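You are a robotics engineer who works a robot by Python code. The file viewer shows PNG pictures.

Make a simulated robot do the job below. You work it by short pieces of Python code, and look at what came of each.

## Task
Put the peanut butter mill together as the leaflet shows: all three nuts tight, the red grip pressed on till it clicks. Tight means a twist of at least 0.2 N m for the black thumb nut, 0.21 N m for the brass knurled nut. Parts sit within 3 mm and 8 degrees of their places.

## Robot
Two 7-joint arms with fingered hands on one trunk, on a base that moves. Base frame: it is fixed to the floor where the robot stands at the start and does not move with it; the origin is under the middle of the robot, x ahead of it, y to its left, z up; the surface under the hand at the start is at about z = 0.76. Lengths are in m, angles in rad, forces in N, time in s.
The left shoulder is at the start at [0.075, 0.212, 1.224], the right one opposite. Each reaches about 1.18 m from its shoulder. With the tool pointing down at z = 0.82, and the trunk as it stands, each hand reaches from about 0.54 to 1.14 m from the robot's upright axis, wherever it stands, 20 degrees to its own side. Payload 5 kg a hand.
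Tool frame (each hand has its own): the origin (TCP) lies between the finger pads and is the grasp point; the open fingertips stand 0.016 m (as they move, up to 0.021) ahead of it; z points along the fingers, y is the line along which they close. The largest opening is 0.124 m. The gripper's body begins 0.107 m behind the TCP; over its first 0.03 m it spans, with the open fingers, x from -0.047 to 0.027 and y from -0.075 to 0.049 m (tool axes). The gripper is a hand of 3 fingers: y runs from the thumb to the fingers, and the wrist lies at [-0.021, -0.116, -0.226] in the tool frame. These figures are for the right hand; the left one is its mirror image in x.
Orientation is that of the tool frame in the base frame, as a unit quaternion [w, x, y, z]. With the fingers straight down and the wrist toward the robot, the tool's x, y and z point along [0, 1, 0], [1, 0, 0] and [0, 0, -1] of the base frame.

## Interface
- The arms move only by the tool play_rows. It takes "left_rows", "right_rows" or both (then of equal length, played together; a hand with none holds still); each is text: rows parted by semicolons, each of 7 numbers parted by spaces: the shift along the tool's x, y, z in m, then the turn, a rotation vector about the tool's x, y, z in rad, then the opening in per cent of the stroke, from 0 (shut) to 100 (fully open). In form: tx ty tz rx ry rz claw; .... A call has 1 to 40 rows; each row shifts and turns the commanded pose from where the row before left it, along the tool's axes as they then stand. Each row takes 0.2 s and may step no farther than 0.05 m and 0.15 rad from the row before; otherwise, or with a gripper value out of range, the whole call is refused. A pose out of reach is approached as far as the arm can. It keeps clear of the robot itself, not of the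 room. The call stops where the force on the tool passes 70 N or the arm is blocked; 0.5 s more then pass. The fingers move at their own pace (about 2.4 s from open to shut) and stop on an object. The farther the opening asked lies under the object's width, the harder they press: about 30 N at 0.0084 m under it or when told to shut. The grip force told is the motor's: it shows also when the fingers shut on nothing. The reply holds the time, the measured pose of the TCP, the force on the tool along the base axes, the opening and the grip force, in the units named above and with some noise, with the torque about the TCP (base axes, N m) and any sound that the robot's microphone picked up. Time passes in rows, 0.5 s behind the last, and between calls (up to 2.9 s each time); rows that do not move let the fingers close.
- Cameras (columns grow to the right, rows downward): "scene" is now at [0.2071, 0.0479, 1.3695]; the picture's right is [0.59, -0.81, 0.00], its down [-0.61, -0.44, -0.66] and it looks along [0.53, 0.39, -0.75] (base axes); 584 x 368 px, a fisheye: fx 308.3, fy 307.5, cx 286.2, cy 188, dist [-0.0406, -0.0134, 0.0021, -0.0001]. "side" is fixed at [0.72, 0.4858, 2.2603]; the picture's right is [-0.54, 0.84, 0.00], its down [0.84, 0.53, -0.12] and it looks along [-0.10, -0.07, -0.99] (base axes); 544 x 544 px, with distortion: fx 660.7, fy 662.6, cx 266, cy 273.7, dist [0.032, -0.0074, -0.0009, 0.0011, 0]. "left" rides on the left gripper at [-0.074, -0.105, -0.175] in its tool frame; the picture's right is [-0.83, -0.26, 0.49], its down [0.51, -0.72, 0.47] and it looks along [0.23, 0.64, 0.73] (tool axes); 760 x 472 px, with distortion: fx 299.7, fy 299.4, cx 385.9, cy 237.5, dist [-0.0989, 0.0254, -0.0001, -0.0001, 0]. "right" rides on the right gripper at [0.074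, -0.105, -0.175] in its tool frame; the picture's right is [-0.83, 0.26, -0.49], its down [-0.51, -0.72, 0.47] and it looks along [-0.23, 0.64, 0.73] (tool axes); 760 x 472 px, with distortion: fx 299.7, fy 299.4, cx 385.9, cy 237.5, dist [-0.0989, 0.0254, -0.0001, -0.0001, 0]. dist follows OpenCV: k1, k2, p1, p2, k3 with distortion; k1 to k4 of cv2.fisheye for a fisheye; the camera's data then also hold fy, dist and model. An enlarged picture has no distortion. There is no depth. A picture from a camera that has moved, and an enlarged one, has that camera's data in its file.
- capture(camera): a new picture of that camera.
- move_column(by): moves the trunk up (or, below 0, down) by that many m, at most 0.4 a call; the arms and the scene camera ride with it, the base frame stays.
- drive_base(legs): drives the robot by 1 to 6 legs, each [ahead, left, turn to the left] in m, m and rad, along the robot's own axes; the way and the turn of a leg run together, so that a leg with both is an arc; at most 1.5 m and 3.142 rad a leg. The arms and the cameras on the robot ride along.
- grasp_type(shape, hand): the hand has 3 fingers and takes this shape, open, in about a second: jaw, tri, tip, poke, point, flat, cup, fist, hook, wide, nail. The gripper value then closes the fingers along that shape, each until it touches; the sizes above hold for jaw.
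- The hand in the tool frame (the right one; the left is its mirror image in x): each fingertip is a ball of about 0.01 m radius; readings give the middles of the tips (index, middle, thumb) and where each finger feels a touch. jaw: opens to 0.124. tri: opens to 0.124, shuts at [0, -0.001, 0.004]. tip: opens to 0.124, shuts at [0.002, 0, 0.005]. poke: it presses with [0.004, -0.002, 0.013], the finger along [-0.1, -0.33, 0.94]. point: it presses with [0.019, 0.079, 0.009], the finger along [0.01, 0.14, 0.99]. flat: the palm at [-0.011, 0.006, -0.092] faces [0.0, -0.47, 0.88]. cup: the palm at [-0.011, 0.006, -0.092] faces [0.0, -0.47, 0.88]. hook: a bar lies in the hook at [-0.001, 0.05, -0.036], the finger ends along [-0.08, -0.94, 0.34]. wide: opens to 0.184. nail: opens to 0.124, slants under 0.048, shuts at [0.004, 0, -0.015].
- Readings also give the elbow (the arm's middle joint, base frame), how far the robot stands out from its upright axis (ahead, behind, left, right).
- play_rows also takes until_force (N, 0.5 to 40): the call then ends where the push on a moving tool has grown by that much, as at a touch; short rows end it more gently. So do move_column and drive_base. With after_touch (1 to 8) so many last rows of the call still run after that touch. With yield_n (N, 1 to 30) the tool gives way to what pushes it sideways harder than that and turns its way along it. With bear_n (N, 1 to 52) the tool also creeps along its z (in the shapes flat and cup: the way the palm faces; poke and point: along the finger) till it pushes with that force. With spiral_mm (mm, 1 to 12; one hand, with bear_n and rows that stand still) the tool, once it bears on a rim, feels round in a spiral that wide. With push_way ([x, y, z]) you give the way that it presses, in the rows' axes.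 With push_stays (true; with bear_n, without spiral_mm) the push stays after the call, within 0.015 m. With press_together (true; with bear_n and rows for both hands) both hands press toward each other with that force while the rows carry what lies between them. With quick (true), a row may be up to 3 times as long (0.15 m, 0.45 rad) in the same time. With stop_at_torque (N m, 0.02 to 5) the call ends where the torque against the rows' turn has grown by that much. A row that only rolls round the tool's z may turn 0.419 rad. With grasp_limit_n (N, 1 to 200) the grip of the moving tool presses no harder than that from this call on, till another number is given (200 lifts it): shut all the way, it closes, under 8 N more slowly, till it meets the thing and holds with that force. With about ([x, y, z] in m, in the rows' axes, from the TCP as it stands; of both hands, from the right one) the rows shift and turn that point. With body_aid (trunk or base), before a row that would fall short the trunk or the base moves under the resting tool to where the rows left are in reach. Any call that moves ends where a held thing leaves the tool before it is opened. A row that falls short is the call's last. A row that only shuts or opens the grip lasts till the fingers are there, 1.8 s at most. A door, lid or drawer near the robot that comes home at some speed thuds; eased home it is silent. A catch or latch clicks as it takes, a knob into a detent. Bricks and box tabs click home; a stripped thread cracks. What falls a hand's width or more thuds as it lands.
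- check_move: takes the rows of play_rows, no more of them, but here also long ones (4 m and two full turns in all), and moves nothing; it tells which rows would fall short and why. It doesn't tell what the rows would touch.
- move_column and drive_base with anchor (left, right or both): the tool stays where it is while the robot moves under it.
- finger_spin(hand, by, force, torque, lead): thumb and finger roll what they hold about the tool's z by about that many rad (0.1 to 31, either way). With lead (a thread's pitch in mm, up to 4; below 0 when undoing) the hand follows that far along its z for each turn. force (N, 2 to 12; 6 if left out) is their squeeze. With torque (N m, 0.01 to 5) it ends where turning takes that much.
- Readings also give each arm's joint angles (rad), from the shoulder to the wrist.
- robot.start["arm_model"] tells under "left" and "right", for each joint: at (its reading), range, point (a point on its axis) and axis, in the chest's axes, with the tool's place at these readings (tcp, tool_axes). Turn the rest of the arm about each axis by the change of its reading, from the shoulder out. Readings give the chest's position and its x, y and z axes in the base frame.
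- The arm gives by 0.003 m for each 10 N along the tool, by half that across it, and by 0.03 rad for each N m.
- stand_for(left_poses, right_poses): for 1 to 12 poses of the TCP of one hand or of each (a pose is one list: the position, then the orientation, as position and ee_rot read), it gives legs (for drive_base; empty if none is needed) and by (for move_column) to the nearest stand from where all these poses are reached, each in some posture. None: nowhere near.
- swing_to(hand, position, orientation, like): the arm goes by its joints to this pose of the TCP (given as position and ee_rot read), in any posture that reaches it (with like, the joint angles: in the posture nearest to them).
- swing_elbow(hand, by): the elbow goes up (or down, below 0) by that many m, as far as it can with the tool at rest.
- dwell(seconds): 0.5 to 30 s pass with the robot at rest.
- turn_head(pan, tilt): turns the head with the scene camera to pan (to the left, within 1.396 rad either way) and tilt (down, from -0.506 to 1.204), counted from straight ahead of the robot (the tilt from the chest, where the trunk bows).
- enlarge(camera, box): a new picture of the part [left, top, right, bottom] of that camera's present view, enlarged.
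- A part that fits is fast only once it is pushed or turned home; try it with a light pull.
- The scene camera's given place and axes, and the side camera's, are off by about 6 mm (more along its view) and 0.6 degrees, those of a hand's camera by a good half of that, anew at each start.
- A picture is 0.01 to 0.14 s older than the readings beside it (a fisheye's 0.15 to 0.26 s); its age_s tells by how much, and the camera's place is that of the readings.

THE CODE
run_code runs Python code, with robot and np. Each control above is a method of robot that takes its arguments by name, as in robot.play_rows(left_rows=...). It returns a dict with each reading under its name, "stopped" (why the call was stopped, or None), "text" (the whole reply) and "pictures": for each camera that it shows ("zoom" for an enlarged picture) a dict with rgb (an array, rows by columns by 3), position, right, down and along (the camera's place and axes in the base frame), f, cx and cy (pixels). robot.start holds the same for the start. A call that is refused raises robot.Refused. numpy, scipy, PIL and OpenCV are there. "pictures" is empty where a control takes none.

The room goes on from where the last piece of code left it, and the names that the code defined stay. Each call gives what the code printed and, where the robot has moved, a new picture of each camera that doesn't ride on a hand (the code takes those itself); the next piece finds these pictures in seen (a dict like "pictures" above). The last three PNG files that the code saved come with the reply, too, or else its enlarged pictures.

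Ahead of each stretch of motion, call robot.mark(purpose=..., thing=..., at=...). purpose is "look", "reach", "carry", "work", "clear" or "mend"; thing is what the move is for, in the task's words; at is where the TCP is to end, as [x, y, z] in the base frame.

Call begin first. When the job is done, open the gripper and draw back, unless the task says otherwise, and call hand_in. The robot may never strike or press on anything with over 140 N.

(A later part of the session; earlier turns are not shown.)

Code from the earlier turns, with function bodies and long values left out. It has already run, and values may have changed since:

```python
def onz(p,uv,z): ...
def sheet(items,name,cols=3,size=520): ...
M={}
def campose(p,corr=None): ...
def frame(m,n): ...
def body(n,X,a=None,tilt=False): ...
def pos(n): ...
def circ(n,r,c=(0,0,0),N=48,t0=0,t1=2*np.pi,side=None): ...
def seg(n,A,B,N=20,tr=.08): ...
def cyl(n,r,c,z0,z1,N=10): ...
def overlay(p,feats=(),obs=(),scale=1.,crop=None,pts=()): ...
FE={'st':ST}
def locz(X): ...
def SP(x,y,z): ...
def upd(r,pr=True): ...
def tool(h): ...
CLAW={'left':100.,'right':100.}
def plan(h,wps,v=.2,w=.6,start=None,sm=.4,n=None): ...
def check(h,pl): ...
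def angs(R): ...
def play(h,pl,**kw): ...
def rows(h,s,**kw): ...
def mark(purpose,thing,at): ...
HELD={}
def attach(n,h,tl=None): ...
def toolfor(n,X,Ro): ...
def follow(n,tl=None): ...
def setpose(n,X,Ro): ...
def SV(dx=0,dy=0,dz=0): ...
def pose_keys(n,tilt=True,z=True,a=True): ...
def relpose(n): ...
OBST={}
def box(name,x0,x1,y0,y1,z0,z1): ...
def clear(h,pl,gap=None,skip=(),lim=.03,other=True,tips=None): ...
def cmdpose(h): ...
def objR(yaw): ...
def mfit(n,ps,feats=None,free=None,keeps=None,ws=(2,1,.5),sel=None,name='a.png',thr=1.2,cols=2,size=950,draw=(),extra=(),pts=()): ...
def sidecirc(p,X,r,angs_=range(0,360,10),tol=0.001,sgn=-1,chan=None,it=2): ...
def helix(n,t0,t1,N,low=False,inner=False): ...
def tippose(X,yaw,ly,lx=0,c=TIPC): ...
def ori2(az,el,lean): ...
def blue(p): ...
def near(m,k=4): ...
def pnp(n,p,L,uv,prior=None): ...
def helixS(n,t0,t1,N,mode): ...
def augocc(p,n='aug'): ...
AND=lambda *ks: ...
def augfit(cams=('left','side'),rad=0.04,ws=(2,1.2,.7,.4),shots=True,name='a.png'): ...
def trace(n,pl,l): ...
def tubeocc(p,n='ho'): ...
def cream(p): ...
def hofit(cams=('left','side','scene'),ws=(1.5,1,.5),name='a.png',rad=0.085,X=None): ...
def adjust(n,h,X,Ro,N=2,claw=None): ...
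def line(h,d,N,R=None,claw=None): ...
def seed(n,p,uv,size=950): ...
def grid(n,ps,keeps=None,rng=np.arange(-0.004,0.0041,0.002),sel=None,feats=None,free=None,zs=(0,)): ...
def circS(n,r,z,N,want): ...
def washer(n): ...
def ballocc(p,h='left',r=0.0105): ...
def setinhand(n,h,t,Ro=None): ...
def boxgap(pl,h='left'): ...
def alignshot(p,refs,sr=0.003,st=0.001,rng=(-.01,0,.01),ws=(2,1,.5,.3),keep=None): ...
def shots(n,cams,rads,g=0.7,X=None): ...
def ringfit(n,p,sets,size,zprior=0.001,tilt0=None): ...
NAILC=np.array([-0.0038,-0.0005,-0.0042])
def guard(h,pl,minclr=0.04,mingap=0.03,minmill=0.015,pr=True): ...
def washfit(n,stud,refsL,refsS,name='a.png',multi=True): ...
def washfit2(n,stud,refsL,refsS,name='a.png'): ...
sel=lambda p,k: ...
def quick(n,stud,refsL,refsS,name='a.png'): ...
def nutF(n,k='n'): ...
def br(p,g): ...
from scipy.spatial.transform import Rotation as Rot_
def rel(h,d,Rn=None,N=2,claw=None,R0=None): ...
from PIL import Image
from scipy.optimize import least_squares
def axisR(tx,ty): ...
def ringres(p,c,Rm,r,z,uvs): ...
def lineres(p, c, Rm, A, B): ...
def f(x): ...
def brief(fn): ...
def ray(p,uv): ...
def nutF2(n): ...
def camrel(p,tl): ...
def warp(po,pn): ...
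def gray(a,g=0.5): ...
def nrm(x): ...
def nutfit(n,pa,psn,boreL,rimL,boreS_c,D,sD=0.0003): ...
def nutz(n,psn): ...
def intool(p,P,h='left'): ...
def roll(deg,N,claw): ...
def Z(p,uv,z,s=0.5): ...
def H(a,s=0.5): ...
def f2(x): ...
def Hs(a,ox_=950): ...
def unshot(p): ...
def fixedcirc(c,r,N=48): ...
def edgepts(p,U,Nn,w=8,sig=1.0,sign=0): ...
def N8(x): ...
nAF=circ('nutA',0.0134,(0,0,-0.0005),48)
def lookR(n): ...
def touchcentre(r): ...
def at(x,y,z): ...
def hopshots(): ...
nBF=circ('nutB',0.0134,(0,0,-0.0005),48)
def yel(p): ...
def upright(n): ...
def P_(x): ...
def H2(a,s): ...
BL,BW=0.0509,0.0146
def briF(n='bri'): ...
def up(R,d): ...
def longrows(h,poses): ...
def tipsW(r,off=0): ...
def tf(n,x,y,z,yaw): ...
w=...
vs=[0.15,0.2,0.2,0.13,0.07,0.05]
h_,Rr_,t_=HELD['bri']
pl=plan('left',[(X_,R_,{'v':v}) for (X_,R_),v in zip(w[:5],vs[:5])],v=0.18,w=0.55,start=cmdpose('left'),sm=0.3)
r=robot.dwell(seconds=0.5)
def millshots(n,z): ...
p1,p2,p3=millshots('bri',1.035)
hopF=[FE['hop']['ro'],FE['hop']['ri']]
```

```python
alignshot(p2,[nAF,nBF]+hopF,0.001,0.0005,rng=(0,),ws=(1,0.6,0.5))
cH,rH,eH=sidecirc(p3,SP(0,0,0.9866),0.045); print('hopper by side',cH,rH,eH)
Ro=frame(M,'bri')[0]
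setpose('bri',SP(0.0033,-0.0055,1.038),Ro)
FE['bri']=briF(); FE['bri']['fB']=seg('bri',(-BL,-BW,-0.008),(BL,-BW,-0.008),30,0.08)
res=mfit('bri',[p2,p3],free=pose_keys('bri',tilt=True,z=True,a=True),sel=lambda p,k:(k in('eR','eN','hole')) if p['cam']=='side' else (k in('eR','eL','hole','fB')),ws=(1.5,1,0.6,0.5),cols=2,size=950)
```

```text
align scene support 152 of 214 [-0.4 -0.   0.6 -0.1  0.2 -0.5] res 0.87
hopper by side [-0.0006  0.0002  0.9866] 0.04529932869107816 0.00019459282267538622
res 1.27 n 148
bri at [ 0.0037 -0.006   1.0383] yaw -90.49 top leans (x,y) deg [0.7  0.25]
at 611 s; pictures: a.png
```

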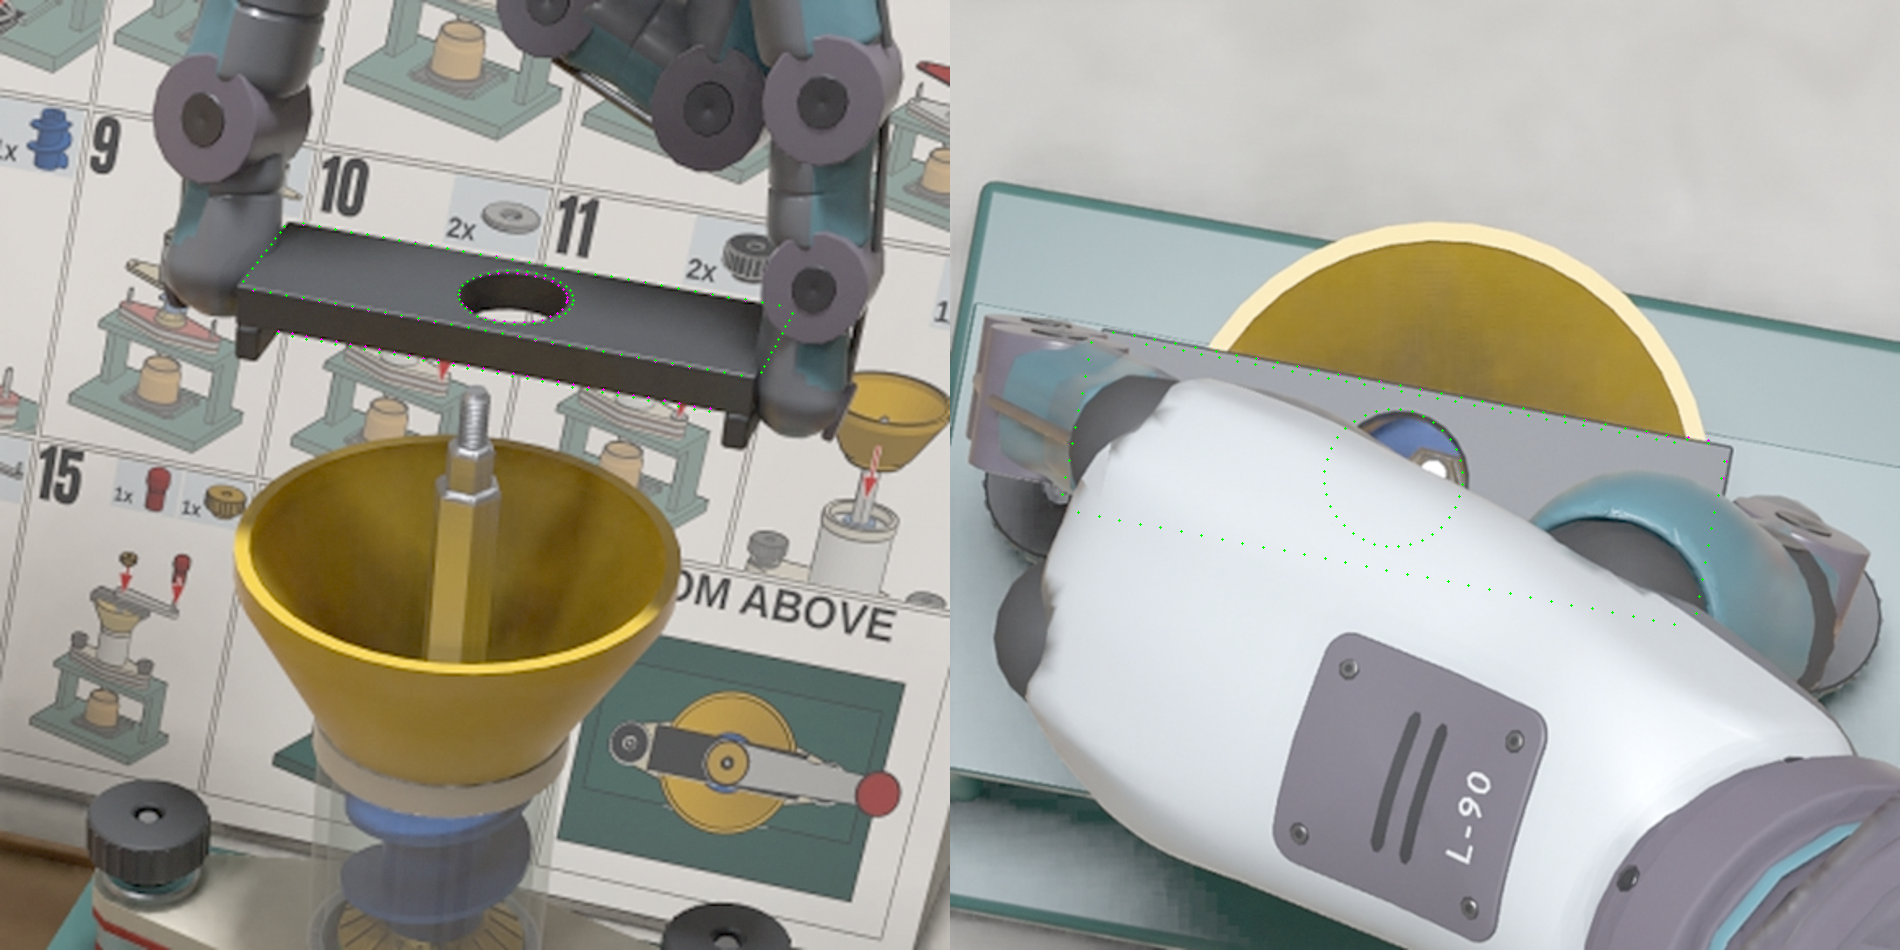

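```python
print('shaft tip',locz(onz(p3,H2((1434-950,468),950/544),1.0216)))
setpose('bri',SP(0.0037,-0.0056,1.0383),frame(M,'bri')[0]); attach('bri','left')
rw,Rn=adjust('bri','left',SP(-0.0003,0.0001,1.030),objR(-90),N=2)
rw2=['%.5f %.5f %.5f 0 0 0 0'%tuple(Rn.T@np.array([0,0,-0.0065]))]*4
r=rows('left','; '.join(rw+rw2+['0 0 0 0 0 0 0']*2),until_force=4)
setpose('bri',SP(-0.0003,0.0001,1.004),objR(-90))
def brifit(free_tilt=True):
    p2=unshot(shots('bri',('scene',),(0.065,),0.6,X=SP(0,0,0.975))[0]); p3=unshot(shots('bri',('side',),(0.065,),0.6,X=SP(0,0,1.0))[0])
    alignshot(p2,[nAF,nBF]+hopF,0.001,0.0005,rng=(0,),ws=(1,0.6,0.5))
    res=mfit('bri',[p2,p3],free=pose_keys('bri',tilt=free_tilt,z=True,a=True),sel=lambda p,k:(k in('eR','eN','hole')) if p['cam']=='side' else (k in('eR','eL','hole','fB')),ws=(2,1.5,1,0.6,0.5),cols=2,size=950)
    return p2,p3
p2,p3=brifit()
```

```text
shaft tip [-0.0009 -0.0002  1.0216]
left t 612.5 at [-0.0021  0.003   1.0047] ang [-93.13  17.57   0.19] F [0.8 0.2 0.5] T [-0.02 -0.    0.01] gap 0.1001 grip 9.6
   tips [[0.0011, 0.0598, 0.0043], [0.0124, -0.0024, -0.0711], [-0.0002, -0.0591, 0.004]] q [1.634, 0.785, -0.747, 1.15, 1.799, -1.808, -0.892] elb [-0.31  0.26  1.1 ] clr [0.191 0.572 0.286]
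   ! left_mean force: [-0.11, -0.11, -0.78]
   ! left_touch: [[-0.0006, 0.0524, 0.0042], -, [0.0018, -0.0499, 0.0022]]
   ! right_mean force: [-0.26, 0.13, 0.05]
   ! left joints allow a turn about the tool's z of: [0.698, -3.84]
   ! stops so far: 1
align scene support 113 of 201 [-0.5 -0.1  0.6 -0.1  0.  -0. ] res 1.17
res 1.23 n 142
bri at [-0.0003 -0.0001  1.0042] yaw -88.94 top leans (x,y) deg [-0.24 -0.16]
at 613 s; pictures: scene, side, a.png
```

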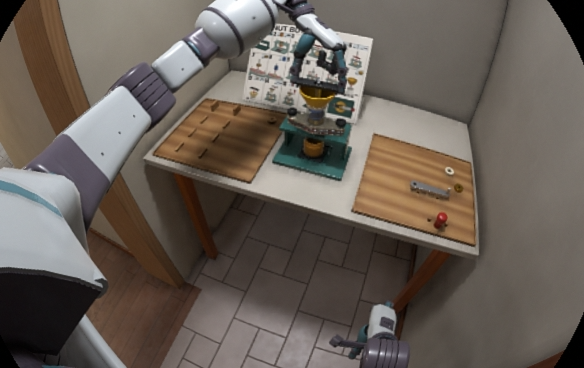

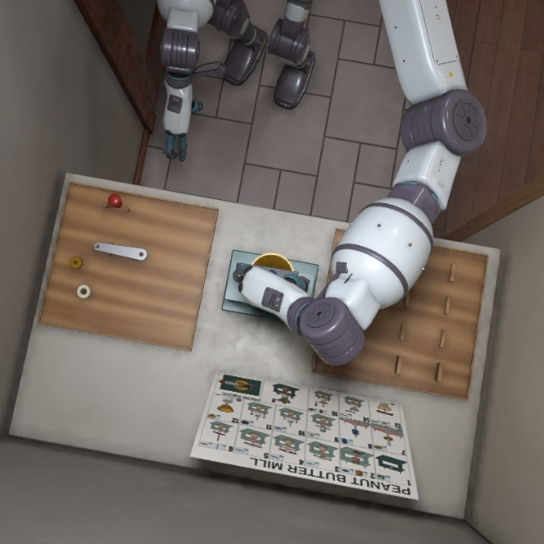

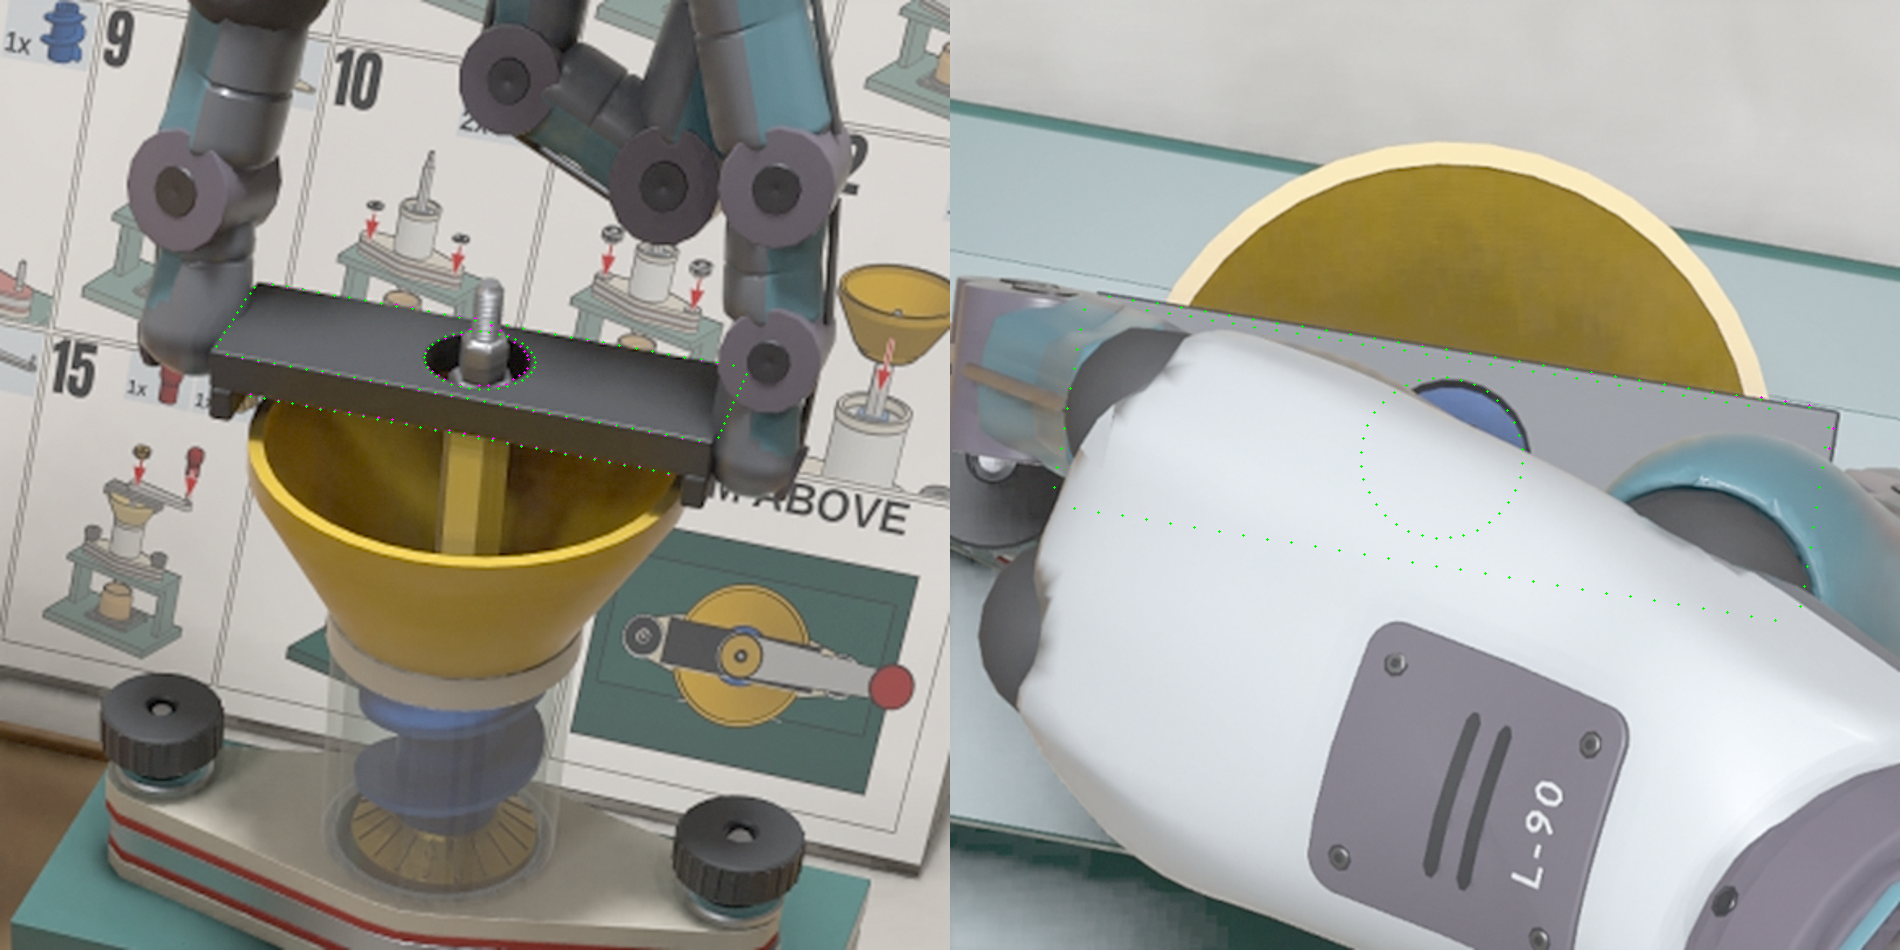

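```python
setpose('bri',SP(-0.0005,0.0002,1.0042),frame(M,'bri')[0]); attach('bri','left')
z0=tool('left')[0][2]
rw,Rn=adjust('bri','left',SP(-0.0006,0.0001,1.001),objR(-90),N=2)
rw2=['%.5f %.5f %.5f 0 0 0 0'%tuple(Rn.T@np.array([0,0,-0.0012]))]*9
r=rows('left','; '.join(rw+rw2),until_force=2.5)
dz=z0-tool('left')[0][2]; print('went',dz)
setpose('bri',SP(-0.0005,0.0002,0.995),objR(-90))
p2,p3=brifit()
```

```text
left t 615.4 at [-0.0014  0.0027  0.9956] ang [-94.1   17.59   0.17] F [0.2 0.5 0.1] T [-0.01  0.01  0.01] gap 0.1001 grip 10.4
   tips [[0.0011, 0.0598, 0.0043], [0.0124, -0.0024, -0.0711], [-0.0002, -0.0591, 0.004]] q [1.625, 0.778, -0.749, 1.14, 1.794, -1.81, -0.916] elb [-0.31  0.26  1.09] clr [0.193 0.57  0.281]
   ! left_touch: [[-0.0006, 0.0518, 0.0027], -, [0.0004, -0.0498, 0.0019]]
   ! left joints allow a turn about the tool's z of: [0.698, -3.84]
   ! stops so far: 1
   ! stopped in row 11 (left hand): the force on the tool changed by as much as was asked; the commanded pose now lies on the row's line, as far along as the tool got
went 0.009040420350111322
align scene support 139 of 210 [-0.2 -0.1  0.6 -0.1  0.1 -0. ] res 0.93
res 1.15 n 138
bri at [-0.0003 -0.      0.9948] yaw -89.88 top leans (x,y) deg [-1.5  -0.09]
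at 615 s; pictures: scene, side, a.png
```

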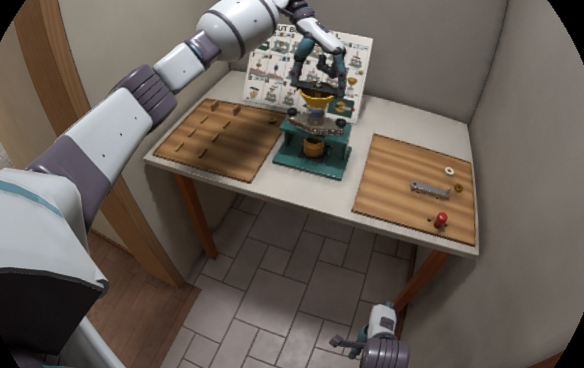

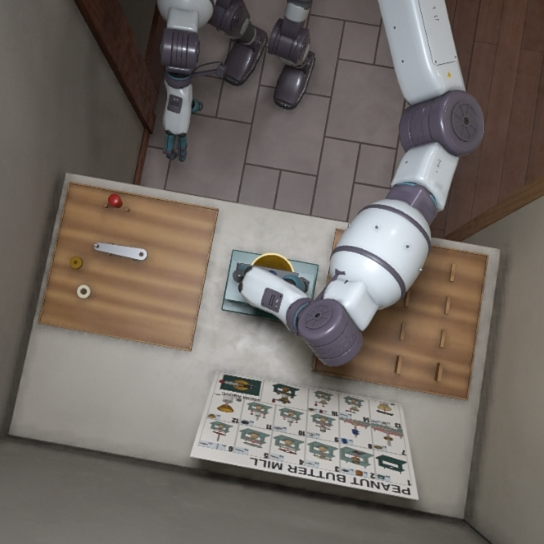

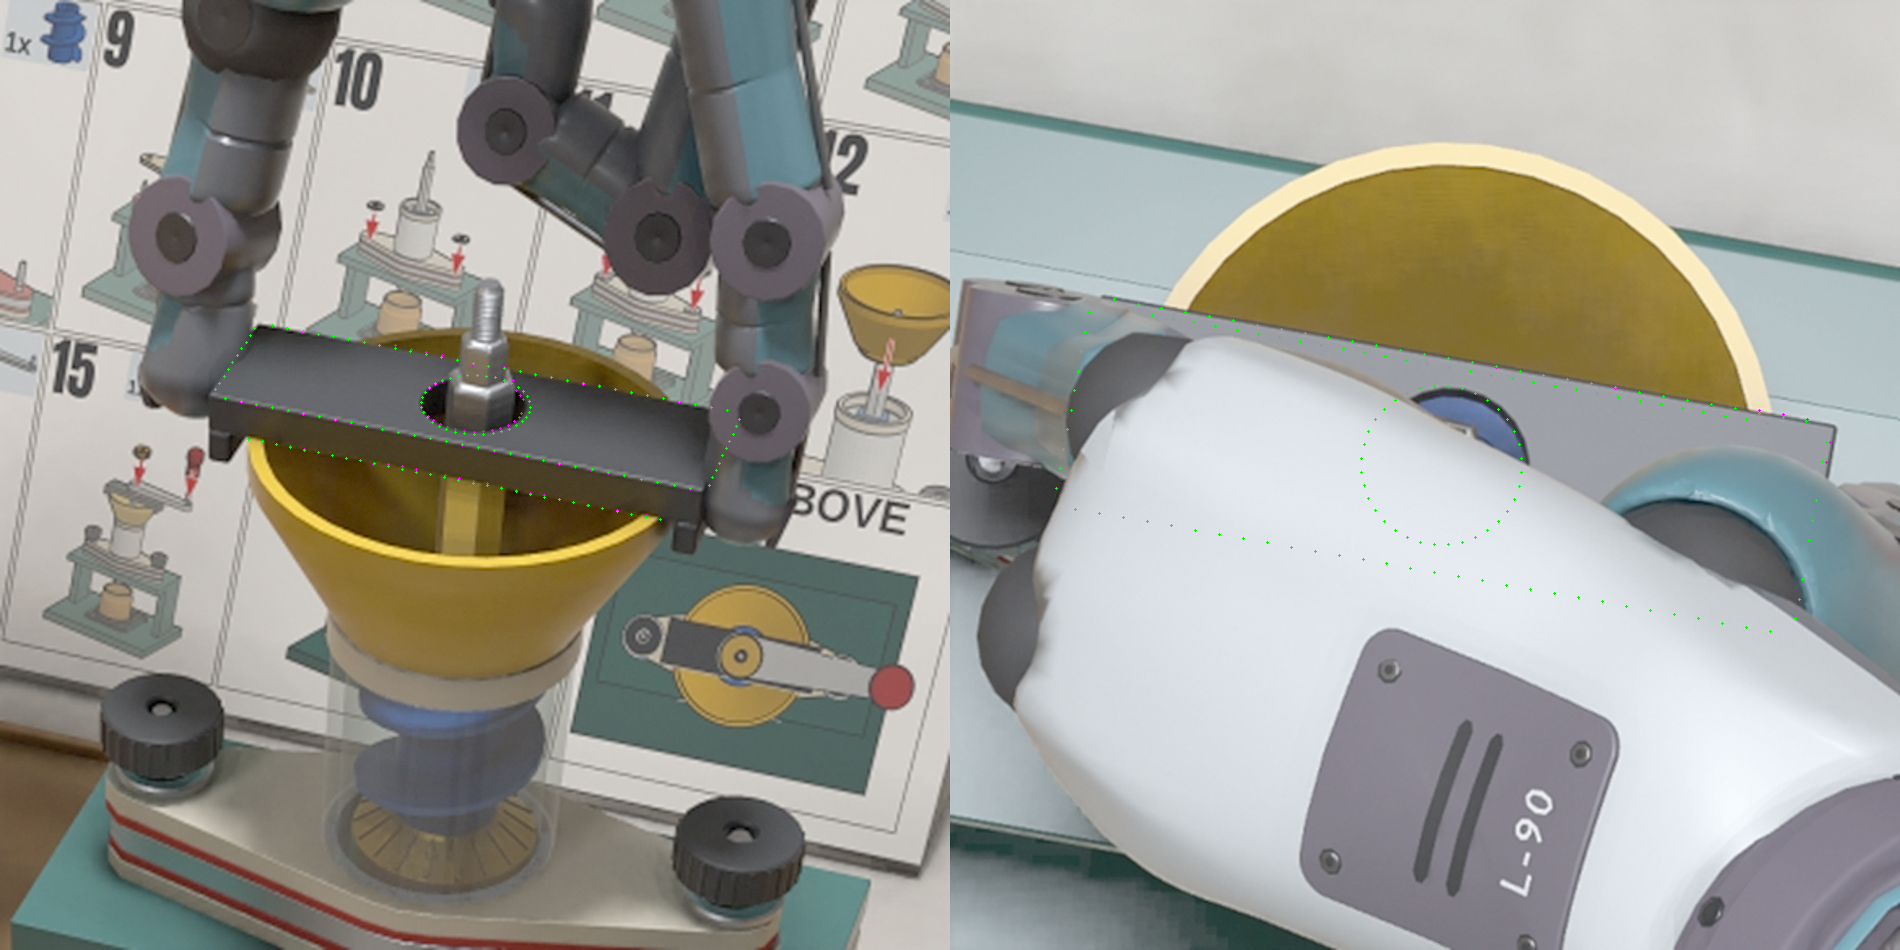

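```python
mark('clear','bridge',SP(0.05,-0.2,1.0))
r=rows('left','0 0 0 0 0 0 97')
HELD.pop('bri',None)
box('briOn',-0.015,0.015,-0.051,0.051,0.981,0.995)
Xc,Rc=cmdpose('left')
Xm=SP(0.06,-0.27,0.98); Rm_=ori2(-35,1,3)
pl=plan('left',[(Xc+SV(0.004,0,0.03),Rc,{'v':0.1}),(SP(0.012,-0.02,1.058),ori2(-90,0,17),{'v':0.13}),(SP(0.035,-0.14,1.055),ori2(-62,0,10),{'v':0.2}),(Xm,Rm_,{'v':0.2})],v=0.18,w=0.6,start=(Xc,Rc))
try: guard('left',pl)
except AssertionError as e: print(e)
clear('left',pl,gap=0.118); check('left',pl)
```

```text
left t 617.1 at [-0.0013  0.0028  0.9953] ang [-94.09  17.6    0.18] F [-0.3  0.1 -0.5] T [-0.01  0.03  0.01] gap 0.1194 grip 0.0
   tips [[0.0001, 0.0693, 0.0038], [0.0133, -0.004, -0.0568], [0.0002, -0.0695, 0.0027]] q [1.625, 0.778, -0.749, 1.14, 1.794, -1.81, -0.916] elb [-0.31  0.26  1.1 ] clr [0.193 0.57  0.281]
   ! left_mean force: [-0.25, -0.12, 0.2]
   ! right_mean force: [0.0, -0.07, 0.09]
   ! left joints allow a turn about the tool's z of: [0.698, -3.84]
   ! stops so far: 1
guard: rows 14 clr [0.193 0.284 0.26 ] armgap 0.417 mill 0.100(row 13) margin 0.17(j6) err 0.0000 q [ 1.66  0.58 -0.96  1.48  0.97 -1.26  0.41]
clear: shaft 20.3 mm (row 1), hopOn 11.5 mm (row 1), hopOn2 25.1 mm (row 1), briOn 2.5 mm (row 1)
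sim rows 14 q [ 1.66  0.58 -0.96  1.48  0.97 -1.26  0.41] minmargin [1.27 0.98 1.6  1.03 1.07 0.17 2.09] elb [-0.28  0.16  1.08] clr [0.193 0.284 0.26 ]
every row is in reach
left fingertips at the last pose, as now bent (base frame): [[0.825, 0.173, 0.977], [0.756, 0.205, 1.036], [0.689, 0.202, 0.976]]
at 617 s; pictures: scene, side
```

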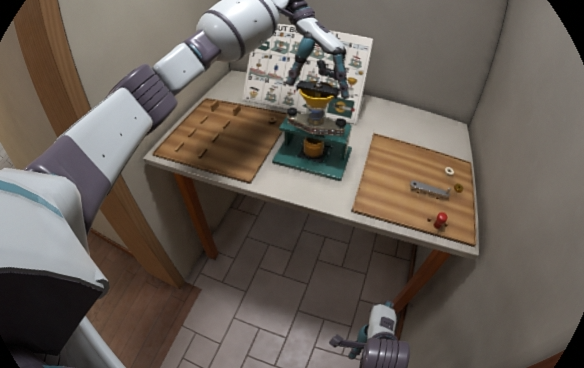

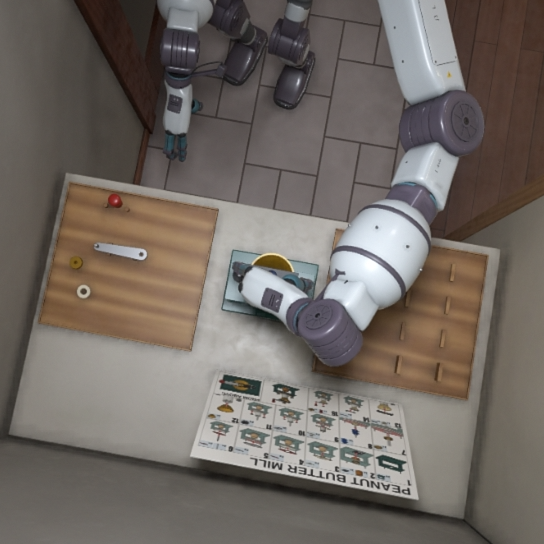

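```python
r=play('left',pl)
r=robot.grasp_type(shape='nail',hand='left'); upd(r,False); CLAW['left']=100
Rg=ori2(-20,1.5,0)
Xg=SP(0.0844,-0.4109,0.7658)-Rg@NAILC
print(locz(Xg))
mark('reach','bush',Xg)
pl2=plan('left',[(SP(0.08,-0.37,0.88),ori2(-24,1.5,0),{'claw':33}),(Xg+SV(0,0.002,0.055),Rg,{'v':0.1}),(Xg+SV(0,0,0.024),Rg,{'v':0.05})],v=0.16,w=0.5,start=cmdpose('left'))
guard('left',pl2); clear('left',pl2,gap=0.05)
r=play('left',pl2)
r=robot.dwell(seconds=0.5); upd(r,False)
setpose('bush',SP(0.0844,-0.4109,0.7778),np.eye(3))
FE['bush']={'ro':circ('bush',0.015,(0,0,-0.0005),48),'ri':circ('bush',0.0078,(0,0,0),32)}
p1=unshot(shots('bush',('left',),(0.03,),0.7)[0])
res=mfit('bush',[p1],free=pose_keys('bush',tilt=False,z=False,a=False),ws=(2,1,0.5),cols=1,size=1100)
X,R=tool('left'); print(R.T@(pos('bush')-X))
```

```text
left t 620.4 at [ 0.0597 -0.2691  0.9802] ang [-35.27   3.15   0.81] F [ 0.3  0.7 -0.1] T [-0.    0.02 -0.01] gap 0.1194 grip 0.0
   tips [[0.0001, 0.0693, 0.0038], [0.0126, -0.0037, -0.0557], [0.0002, -0.0695, 0.0027]] q [1.644, 0.569, -0.939, 1.475, 0.965, -1.267, 0.391] elb [-0.28  0.16  1.07] clr [0.29  0.286 0.256]
   ! left joints allow a turn about the tool's z of: [1.92, -2.618]
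   ! stops so far: 1
[ 0.0863 -0.4075  0.7616]
guard: rows 14 clr [0.295 0.112 0.15 ] armgap 0.262 mill 0.092(row 4) margin 0.64(j2) err 0.0000 q [ 1.56  0.24 -1.1   1.1   0.54 -1.09  0.74]
clear: table 4.7 mm (row 14), bush 8.5 mm (row 14), bnut 26.6 mm (row 14)
left t 626.1 at [ 0.086  -0.4074  0.7851] ang [-20.2    0.25   1.44] F [ 0.7 -0.7  0.7] T [-0.   -0.01  0.02] gap 0.0411 grip 0.1
   tips [[-0.0043, 0.0299, -0.0151], [0.0126, -0.0037, -0.0557], [-0.0026, -0.0314, -0.0163]] q [1.557, 0.241, -1.098, 1.098, 0.552, -1.087, 0.738] elb [-0.29  0.01  1.01] clr [0.437 0.114 0.151]
   ! left joints allow a turn about the tool's z of: [1.222, -1.396]
   ! stops so far: 1
res 1.22 n 50
bush at [ 0.0835 -0.4108  0.7778] yaw -23.04 top leans (x,y) deg [0. 0.]
[-0.0042 -0.0014  0.0071]
at 627 s; pictures: scene, side, a.png
```

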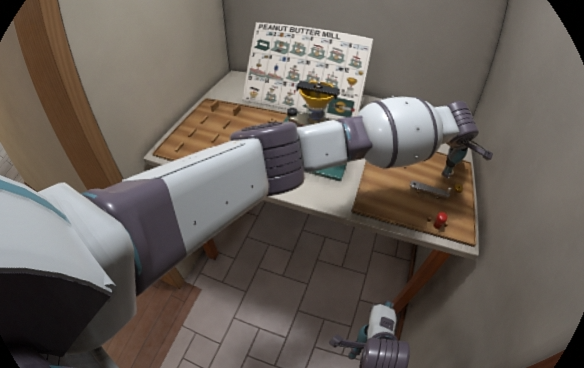

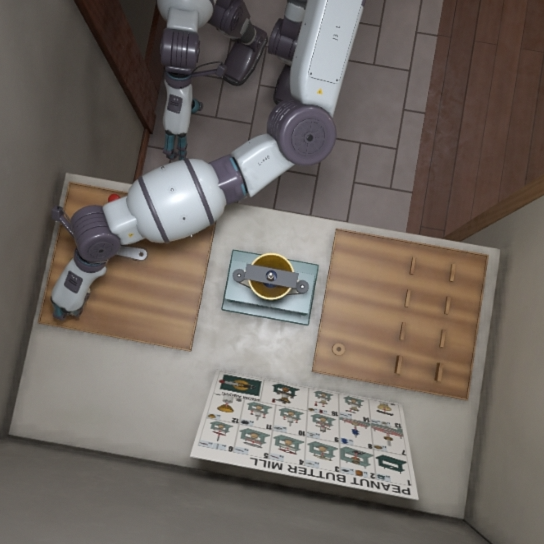

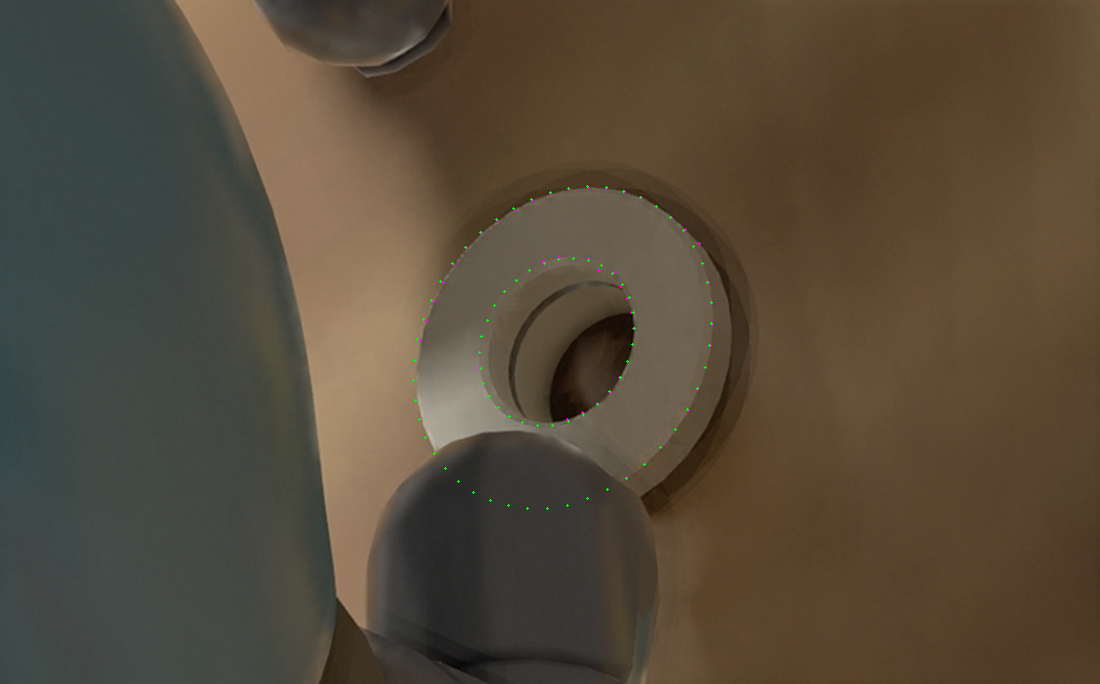

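```python
X,R=tool('left')
dl=R@np.array([-0.0006,-0.0006,0]); dl[2]=0
rw=rel('left',dl+[0,0,-0.016],N=3)+rel('left',[0,0,-0.011],N=7)
r=rows('left','; '.join(rw),until_force=3)
print(tipsW(r,0))
r=rows('left','0 0 0 0 0 0 0; 0 0 0 0 0 0 0',grasp_limit_n=6,bear_n=2.5)
print(tipsW(r,0))
p1=unshot(shots('bush',('left',),(0.03,),0.7)[0])
res=mfit('bush',[p1],free=pose_keys('bush',tilt=False,z=False,a=False),ws=(2,1,0.5),cols=1,size=1100)
X,R=tool('left'); print(R.T@(pos('bush')-X))
```

```text
left t 629.4 at [ 0.084  -0.4068  0.7599] ang [-20.1    0.23   1.49] F [-0.1 -0.3  1.3] T [ 0.05  0.06 -0.02] gap 0.0405 grip 0.1
   tips [[-0.0043, 0.0299, -0.0151], [0.0126, -0.0037, -0.0557], [-0.0038, -0.0315, -0.0163]] q [1.534, 0.227, -1.098, 1.063, 0.532, -1.051, 0.737] elb [-0.29  0.    1.  ] clr [0.441 0.114 0.134]
   ! left_touch: [-, -, [-0.0035, -0.0313, -0.0051]]
   ! left joints allow a turn about the tool's z of: [1.222, -1.222]
   ! stops so far: 1
   ! stopped in row 10 (left hand): the force on the tool changed by as much as was asked; the commanded pose now lies on the row's line, as far along as the tool got
[array([ 0.1102, -0.4209,  0.7758]), array([ 0.0836, -0.393 ,  0.8154]), array([ 0.0528, -0.3993,  0.7754])]
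left t 631.1 at [ 0.087  -0.407   0.7605] ang [-20.09   0.19   1.56] F [0.4 0.7 1.7] T [-0.06  0.04  0.04] gap 0.0243 grip 5.9
   tips [[-0.0049, 0.0209, -0.0153], [0.0133, -0.0045, -0.0654], [-0.003, -0.0241, -0.0166]] q [1.534, 0.227, -1.098, 1.061, 0.532, -1.049, 0.735] elb [-0.29  0.    1.  ] clr [0.441 0.114 0.134]
   ! left_mean force: [0.13, -0.07, 1.61]
   ! left_touch: [[-0.0057, 0.0133, -0.0134], -, [-0.0025, -0.0171, -0.0151]]
   ! right_mean force: [0.04, 0.12, -0.41]
   ! left joints allow a turn about the tool's z of: [1.222, -1.222]
   ! stops so far: 1
[array([ 0.1045, -0.4186,  0.7764]), array([ 0.0857, -0.3922,  0.8257]), array([ 0.0629, -0.4013,  0.7764])]
res 2.30 n 20
bush at [ 0.0841 -0.4108  0.7778] yaw -23.04 top leans (x,y) deg [0. 0.]
[-0.0046 -0.0009 -0.0173]
at 631 s; pictures: scene, side, a.png
```

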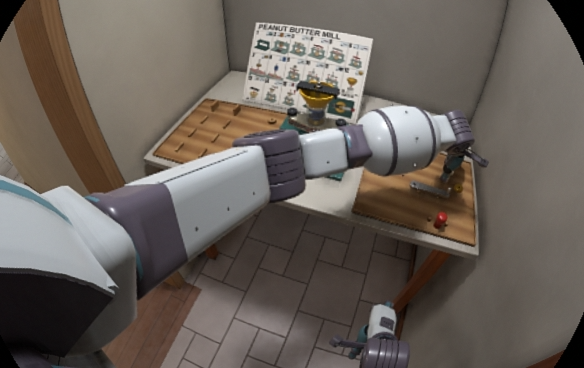

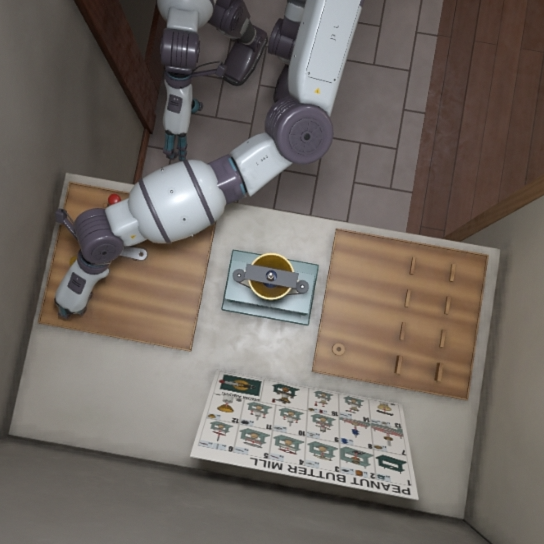

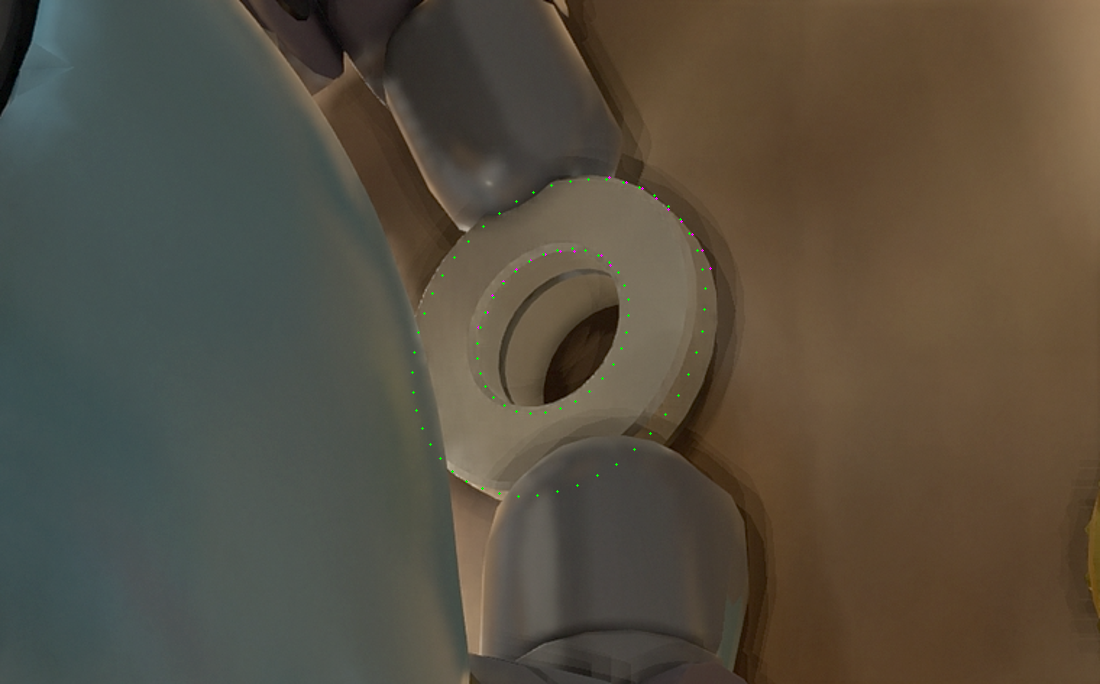

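```python
OBST.pop('bush',None)
setinhand('bush','left',(-0.0044,-0.0014,-0.0180),Ro=np.eye(3))
mark('carry','bush',SP(0,0,0.985))
r=rows('left','; '.join(rel('left',[0,0,0.004],N=1)+rel('left',[0,0,0.021],N=3)+['0 0 0 0 0 0 0']))
follow('bush')
pBU=unshot(shots('bush',('left',),(0.019,),0.8)[0])
Image.fromarray(np.asarray(overlay(pBU,list(FE['bush'].values()),[],2.0))).save('a.png')
```

```text
left t 632.4 at [ 0.0869 -0.409   0.7861] ang [-20.19   0.22   1.4 ] F [ 0.5 -0.6 -0.1] T [0. 0. 0.] gap 0.0238 grip 6.3
   tips [[-0.0047, 0.0205, -0.0148], [0.0128, -0.0026, -0.0714], [-0.0028, -0.0246, -0.0164]] q [1.552, 0.234, -1.084, 1.093, 0.543, -1.089, 0.73] elb [-0.29  0.01  1.01] clr [0.439 0.113 0.15 ]
   ! left_touch: [[-0.005, 0.0144, -0.0146], -, [-0.003, -0.0161, -0.0158]]
   ! left joints allow a turn about the tool's z of: [1.222, -1.396]
   ! stops so far: 1
at 632 s; pictures: scene, side, a.png
```

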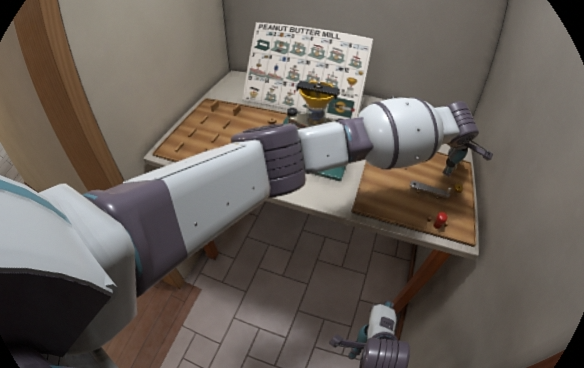

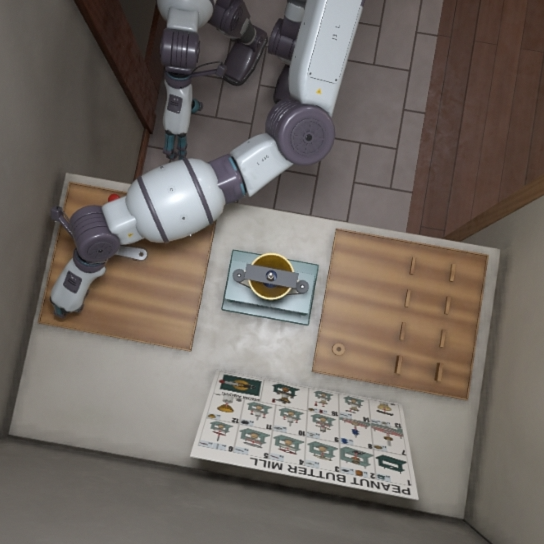

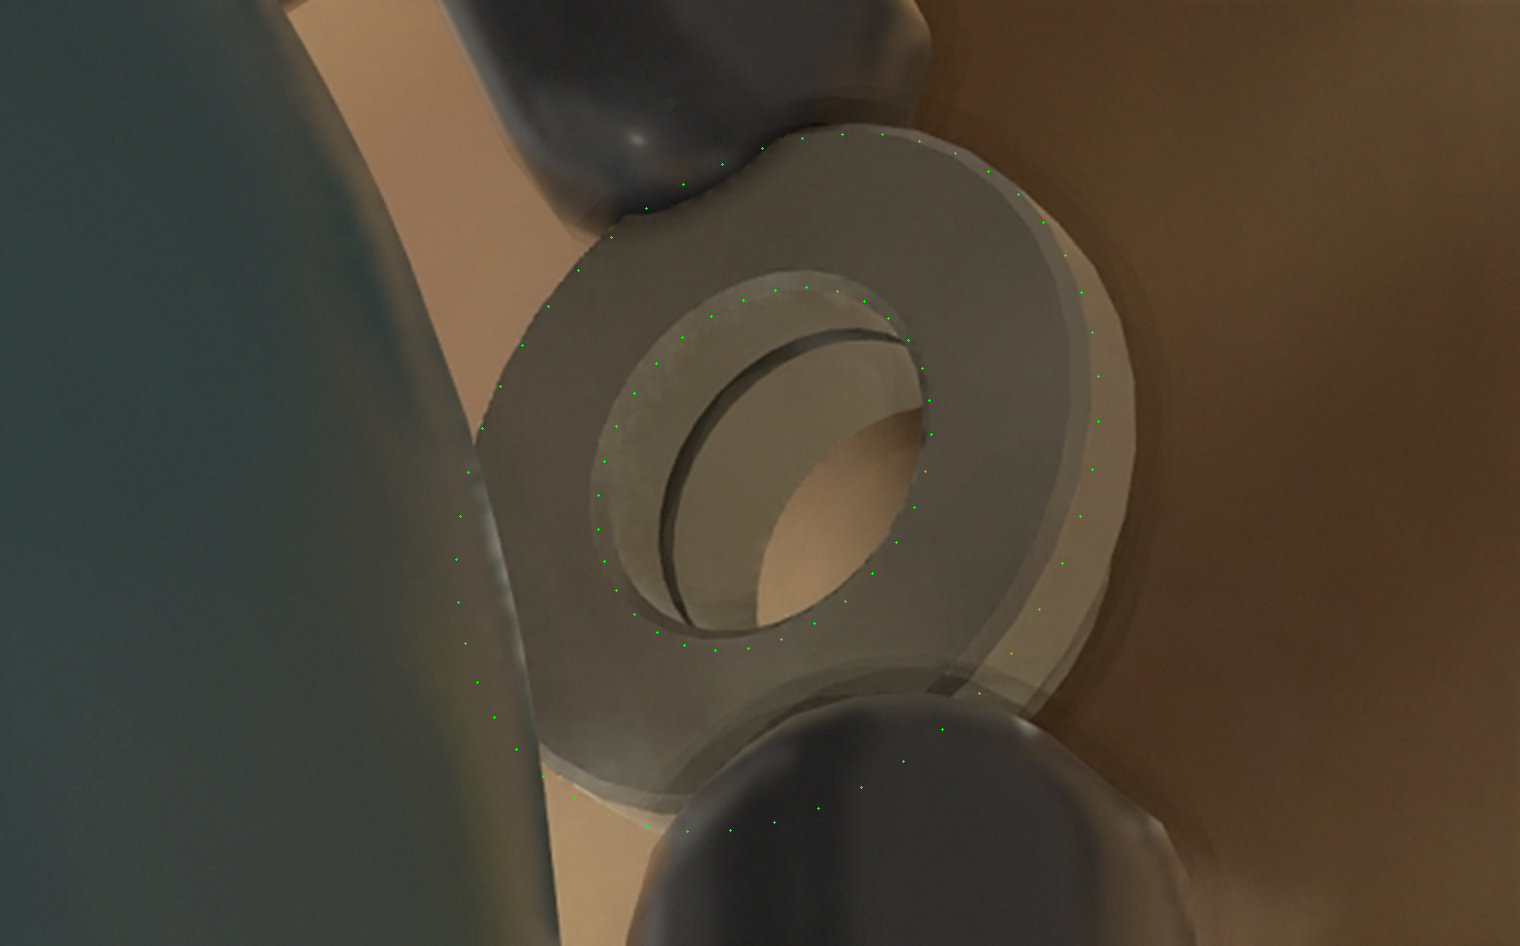

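```python
rimI=H([(870,135),(940,152),(1000,192),(1045,250),(1069,330),(1070,420),(1048,510),(1012,582),(965,645),(545,745),(600,778),(650,792)])
rimO=H([(860,123),(925,133),(990,170),(1050,235),(1083,310),(1091,400),(1075,490),(1040,575),(990,652),(543,768),(600,798),(660,813),(590,252),(540,315),(500,380),(477,440)])
boreO=H([(800,270),(735,286),(670,330),(622,392),(594,460),(592,530),(615,590),(660,627),(720,639),(790,620),(855,578),(905,510),(929,425),(920,355),(885,300),(845,276)])
botE=H([(918,407),(860,428),(810,470),(775,530),(759,590),(757,622)])
X,R=tool('left'); c0=pos('bush')
def f2(x):
    c=c0+x[:3]*1e-3; Rm=axisR(x[3],x[4]); l=R.T@(c-X)
    return np.r_[ringres(pBU,c,Rm,x[5]*1e-3,0,rimI),ringres(pBU,c,Rm,x[8]*1e-3,-0.0005,rimO),ringres(pBU,c,Rm,x[6]*1e-3,0,boreO),ringres(pBU,c,Rm,0.0074,-x[7]*1e-3,botE),(l[1]+0.0013)/0.0003,(x[7]-11.6)/0.5,(x[8]-15)/0.1]
s=least_squares(f2,[0,0,0,0,0,14.4,7.9,11.6,15],x_scale=[1,1,1,.05,.05,1,1,1,1],jac='3-point')
print(np.round(s.x,3),np.round(s.fun,1))
c=c0+s.x[:3]*1e-3; Rm=axisR(s.x[3],s.x[4])
print('in tool',R.T@(c-X),'axis in tool',R.T@Rm[:,2],'tilt deg',np.degrees(np.arccos(Rm[2,2])))
setpose('bush',c,Rm); relpose('bush'); attach('bush','left'); DBU=np.linalg.norm(c-campose(pBU)[1])
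```

```text
[ 0.248 -0.228  0.621 -0.009  0.021 14.279  7.971 12.061 14.882] [-0.8 -0.3 -0.1  1.   0.7  0.9  0.9 -0.  -1.3 -0.5 -0.4 -0.1  0.9  0.5 -2.2 -1.9 -0.2  0.5  0.4  0.2  0.3  1.7  0.3  0.2 -0.5 -1.1 -0.1 -0.5  0.7  0.5  0.4  0.1  0.8  0.2  0.1 -0.6 -0.8 -1.3  0.5
  0.5 -0.1 -0.9 -0.3  0.6 -0.2  0.7  0.7 -0.7 -0.9 -0.1  0.5  0.9 -1.2]
in tool [-0.0046 -0.0011 -0.0186] axis in tool [ 0.0039  0.0453 -0.999 ] tilt deg 1.2777724224943223
bush at [ 0.0838 -0.4128  0.8047] yaw -23.04 top leans (x,y) deg [ 1.28 -0.  ]
at 632 s; pictures: none, as the robot has not moved
```

```python
Ru=upright('bush')
def tfb(x,y,z,dy=0): return toolfor('bush',SP(x,y,z),Rot_.from_rotvec([0,0,np.radians(dy)]).as_matrix()@Ru)
w=[tfb(0.08,-0.385,0.88),tfb(0.045,-0.22,1.01),tfb(0.008,-0.05,1.058),tfb(-0.0005,-0.002,1.052),tfb(-0.0008,0,1.038)]
vs=[0.15,0.2,0.18,0.1,0.04]
pl=plan('left',[(X_,R_,{'v':v}) for (X_,R_),v in zip(w,vs)],v=0.18,w=0.55,start=cmdpose('left'),sm=0.3)
guard('left',pl); clear('left',pl,gap=0.03,tips=r['left_fingertips'])
r=play('left',pl)
r=robot.dwell(seconds=0.5); upd(r,False)
follow('bush'); relpose('bush')
FE['bush']={'ro':circ('bush',0.0149,(0,0,-0.0005),48),'ri':circ('bush',0.0079,(0,0,0),32),'fb':circ('bush',0.0149,(0,0,-0.0036),48),'sb':circ('bush',0.0104,(0,0,-0.0116),36)}
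body('tip',SP(-0.0009,-0.0002,1.0216),a=0.0)
shF=[circ('tip',0.002,(0,0,0),12),cyl('tip',0.003,(0,0),-0.011,-0.001,6),cyl('tip',0.0069,(0,0),-0.027,-0.0195,4)]
briE=[FE['bri'][k] for k in('eR','eL','hole','eF')]
def bushshots(z):
    pL=unshot(shots('bush',('left',),(0.08,),0.6,X=SP(0,-0.01,0.99))[0])
    pz=shots('bush',('left',),(0.024,),0.6,X=SP(0,0,z-0.012))[0]; pz['shot']=pL['shot']
    pS=unshot(shots('bush',('scene',),(0.06,),0.6,X=SP(0,0,0.99))[0])
    pq=shots('bush',('scene',),(0.03,),0.6,X=SP(0,0,z-0.012))[0]; pq['shot']=pS['shot']
    return pL,pz,pS,pq
pL,pz,pS,pq=bushshots(1.038)
fsB=list(FE['bush'].values())
sheet([overlay(pL,fsB[:2]+briE+hopF+[nBF],[],1.25),overlay(pz,fsB[:2]+shF+briE,[],1.25),overlay(pS,fsB+briE+hopF,[],1.6),overlay(pq,fsB+shF+briE,[],1.6)],'a.png',2,950)
```

```text
guard: rows 19 clr [0.094 0.116 0.154] armgap 0.266 mill 0.093(row 5) margin 0.61(j6) err 0.0000 q [ 1.47  1.08 -0.77  1.86  1.02 -1.3   0.55]
clear: shaft 10.3 mm (row 19), briOn 28.5 mm (row 19)
left t 636.6 at [-0.      0.0018  1.0211] ang [-20.14  -0.45   2.68] F [-0.  -0.3 -0.8] T [-0.02 -0.    0.  ] gap 0.0237 grip 5.6
   tips [[-0.0047, 0.0205, -0.0148], [0.0128, -0.0026, -0.0714], [-0.0037, -0.0241, -0.0156]] q [1.484, 1.082, -0.78, 1.871, 1.018, -1.304, 0.555] elb [-0.39  0.38  1.11] clr [0.095 0.521 0.323]
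   ! left_touch: [[-0.005, 0.0134, -0.0146], -, [-0.0032, -0.0162, -0.015]]
   ! left joints allow a turn about the tool's z of: [3.316, -2.443]
   ! stops so far: 1
bush at [-0.0035 -0.0019  1.0394] yaw -22.94 top leans (x,y) deg [-0.12 -0.2 ]
at 637 s; pictures: scene, side, a.png
```

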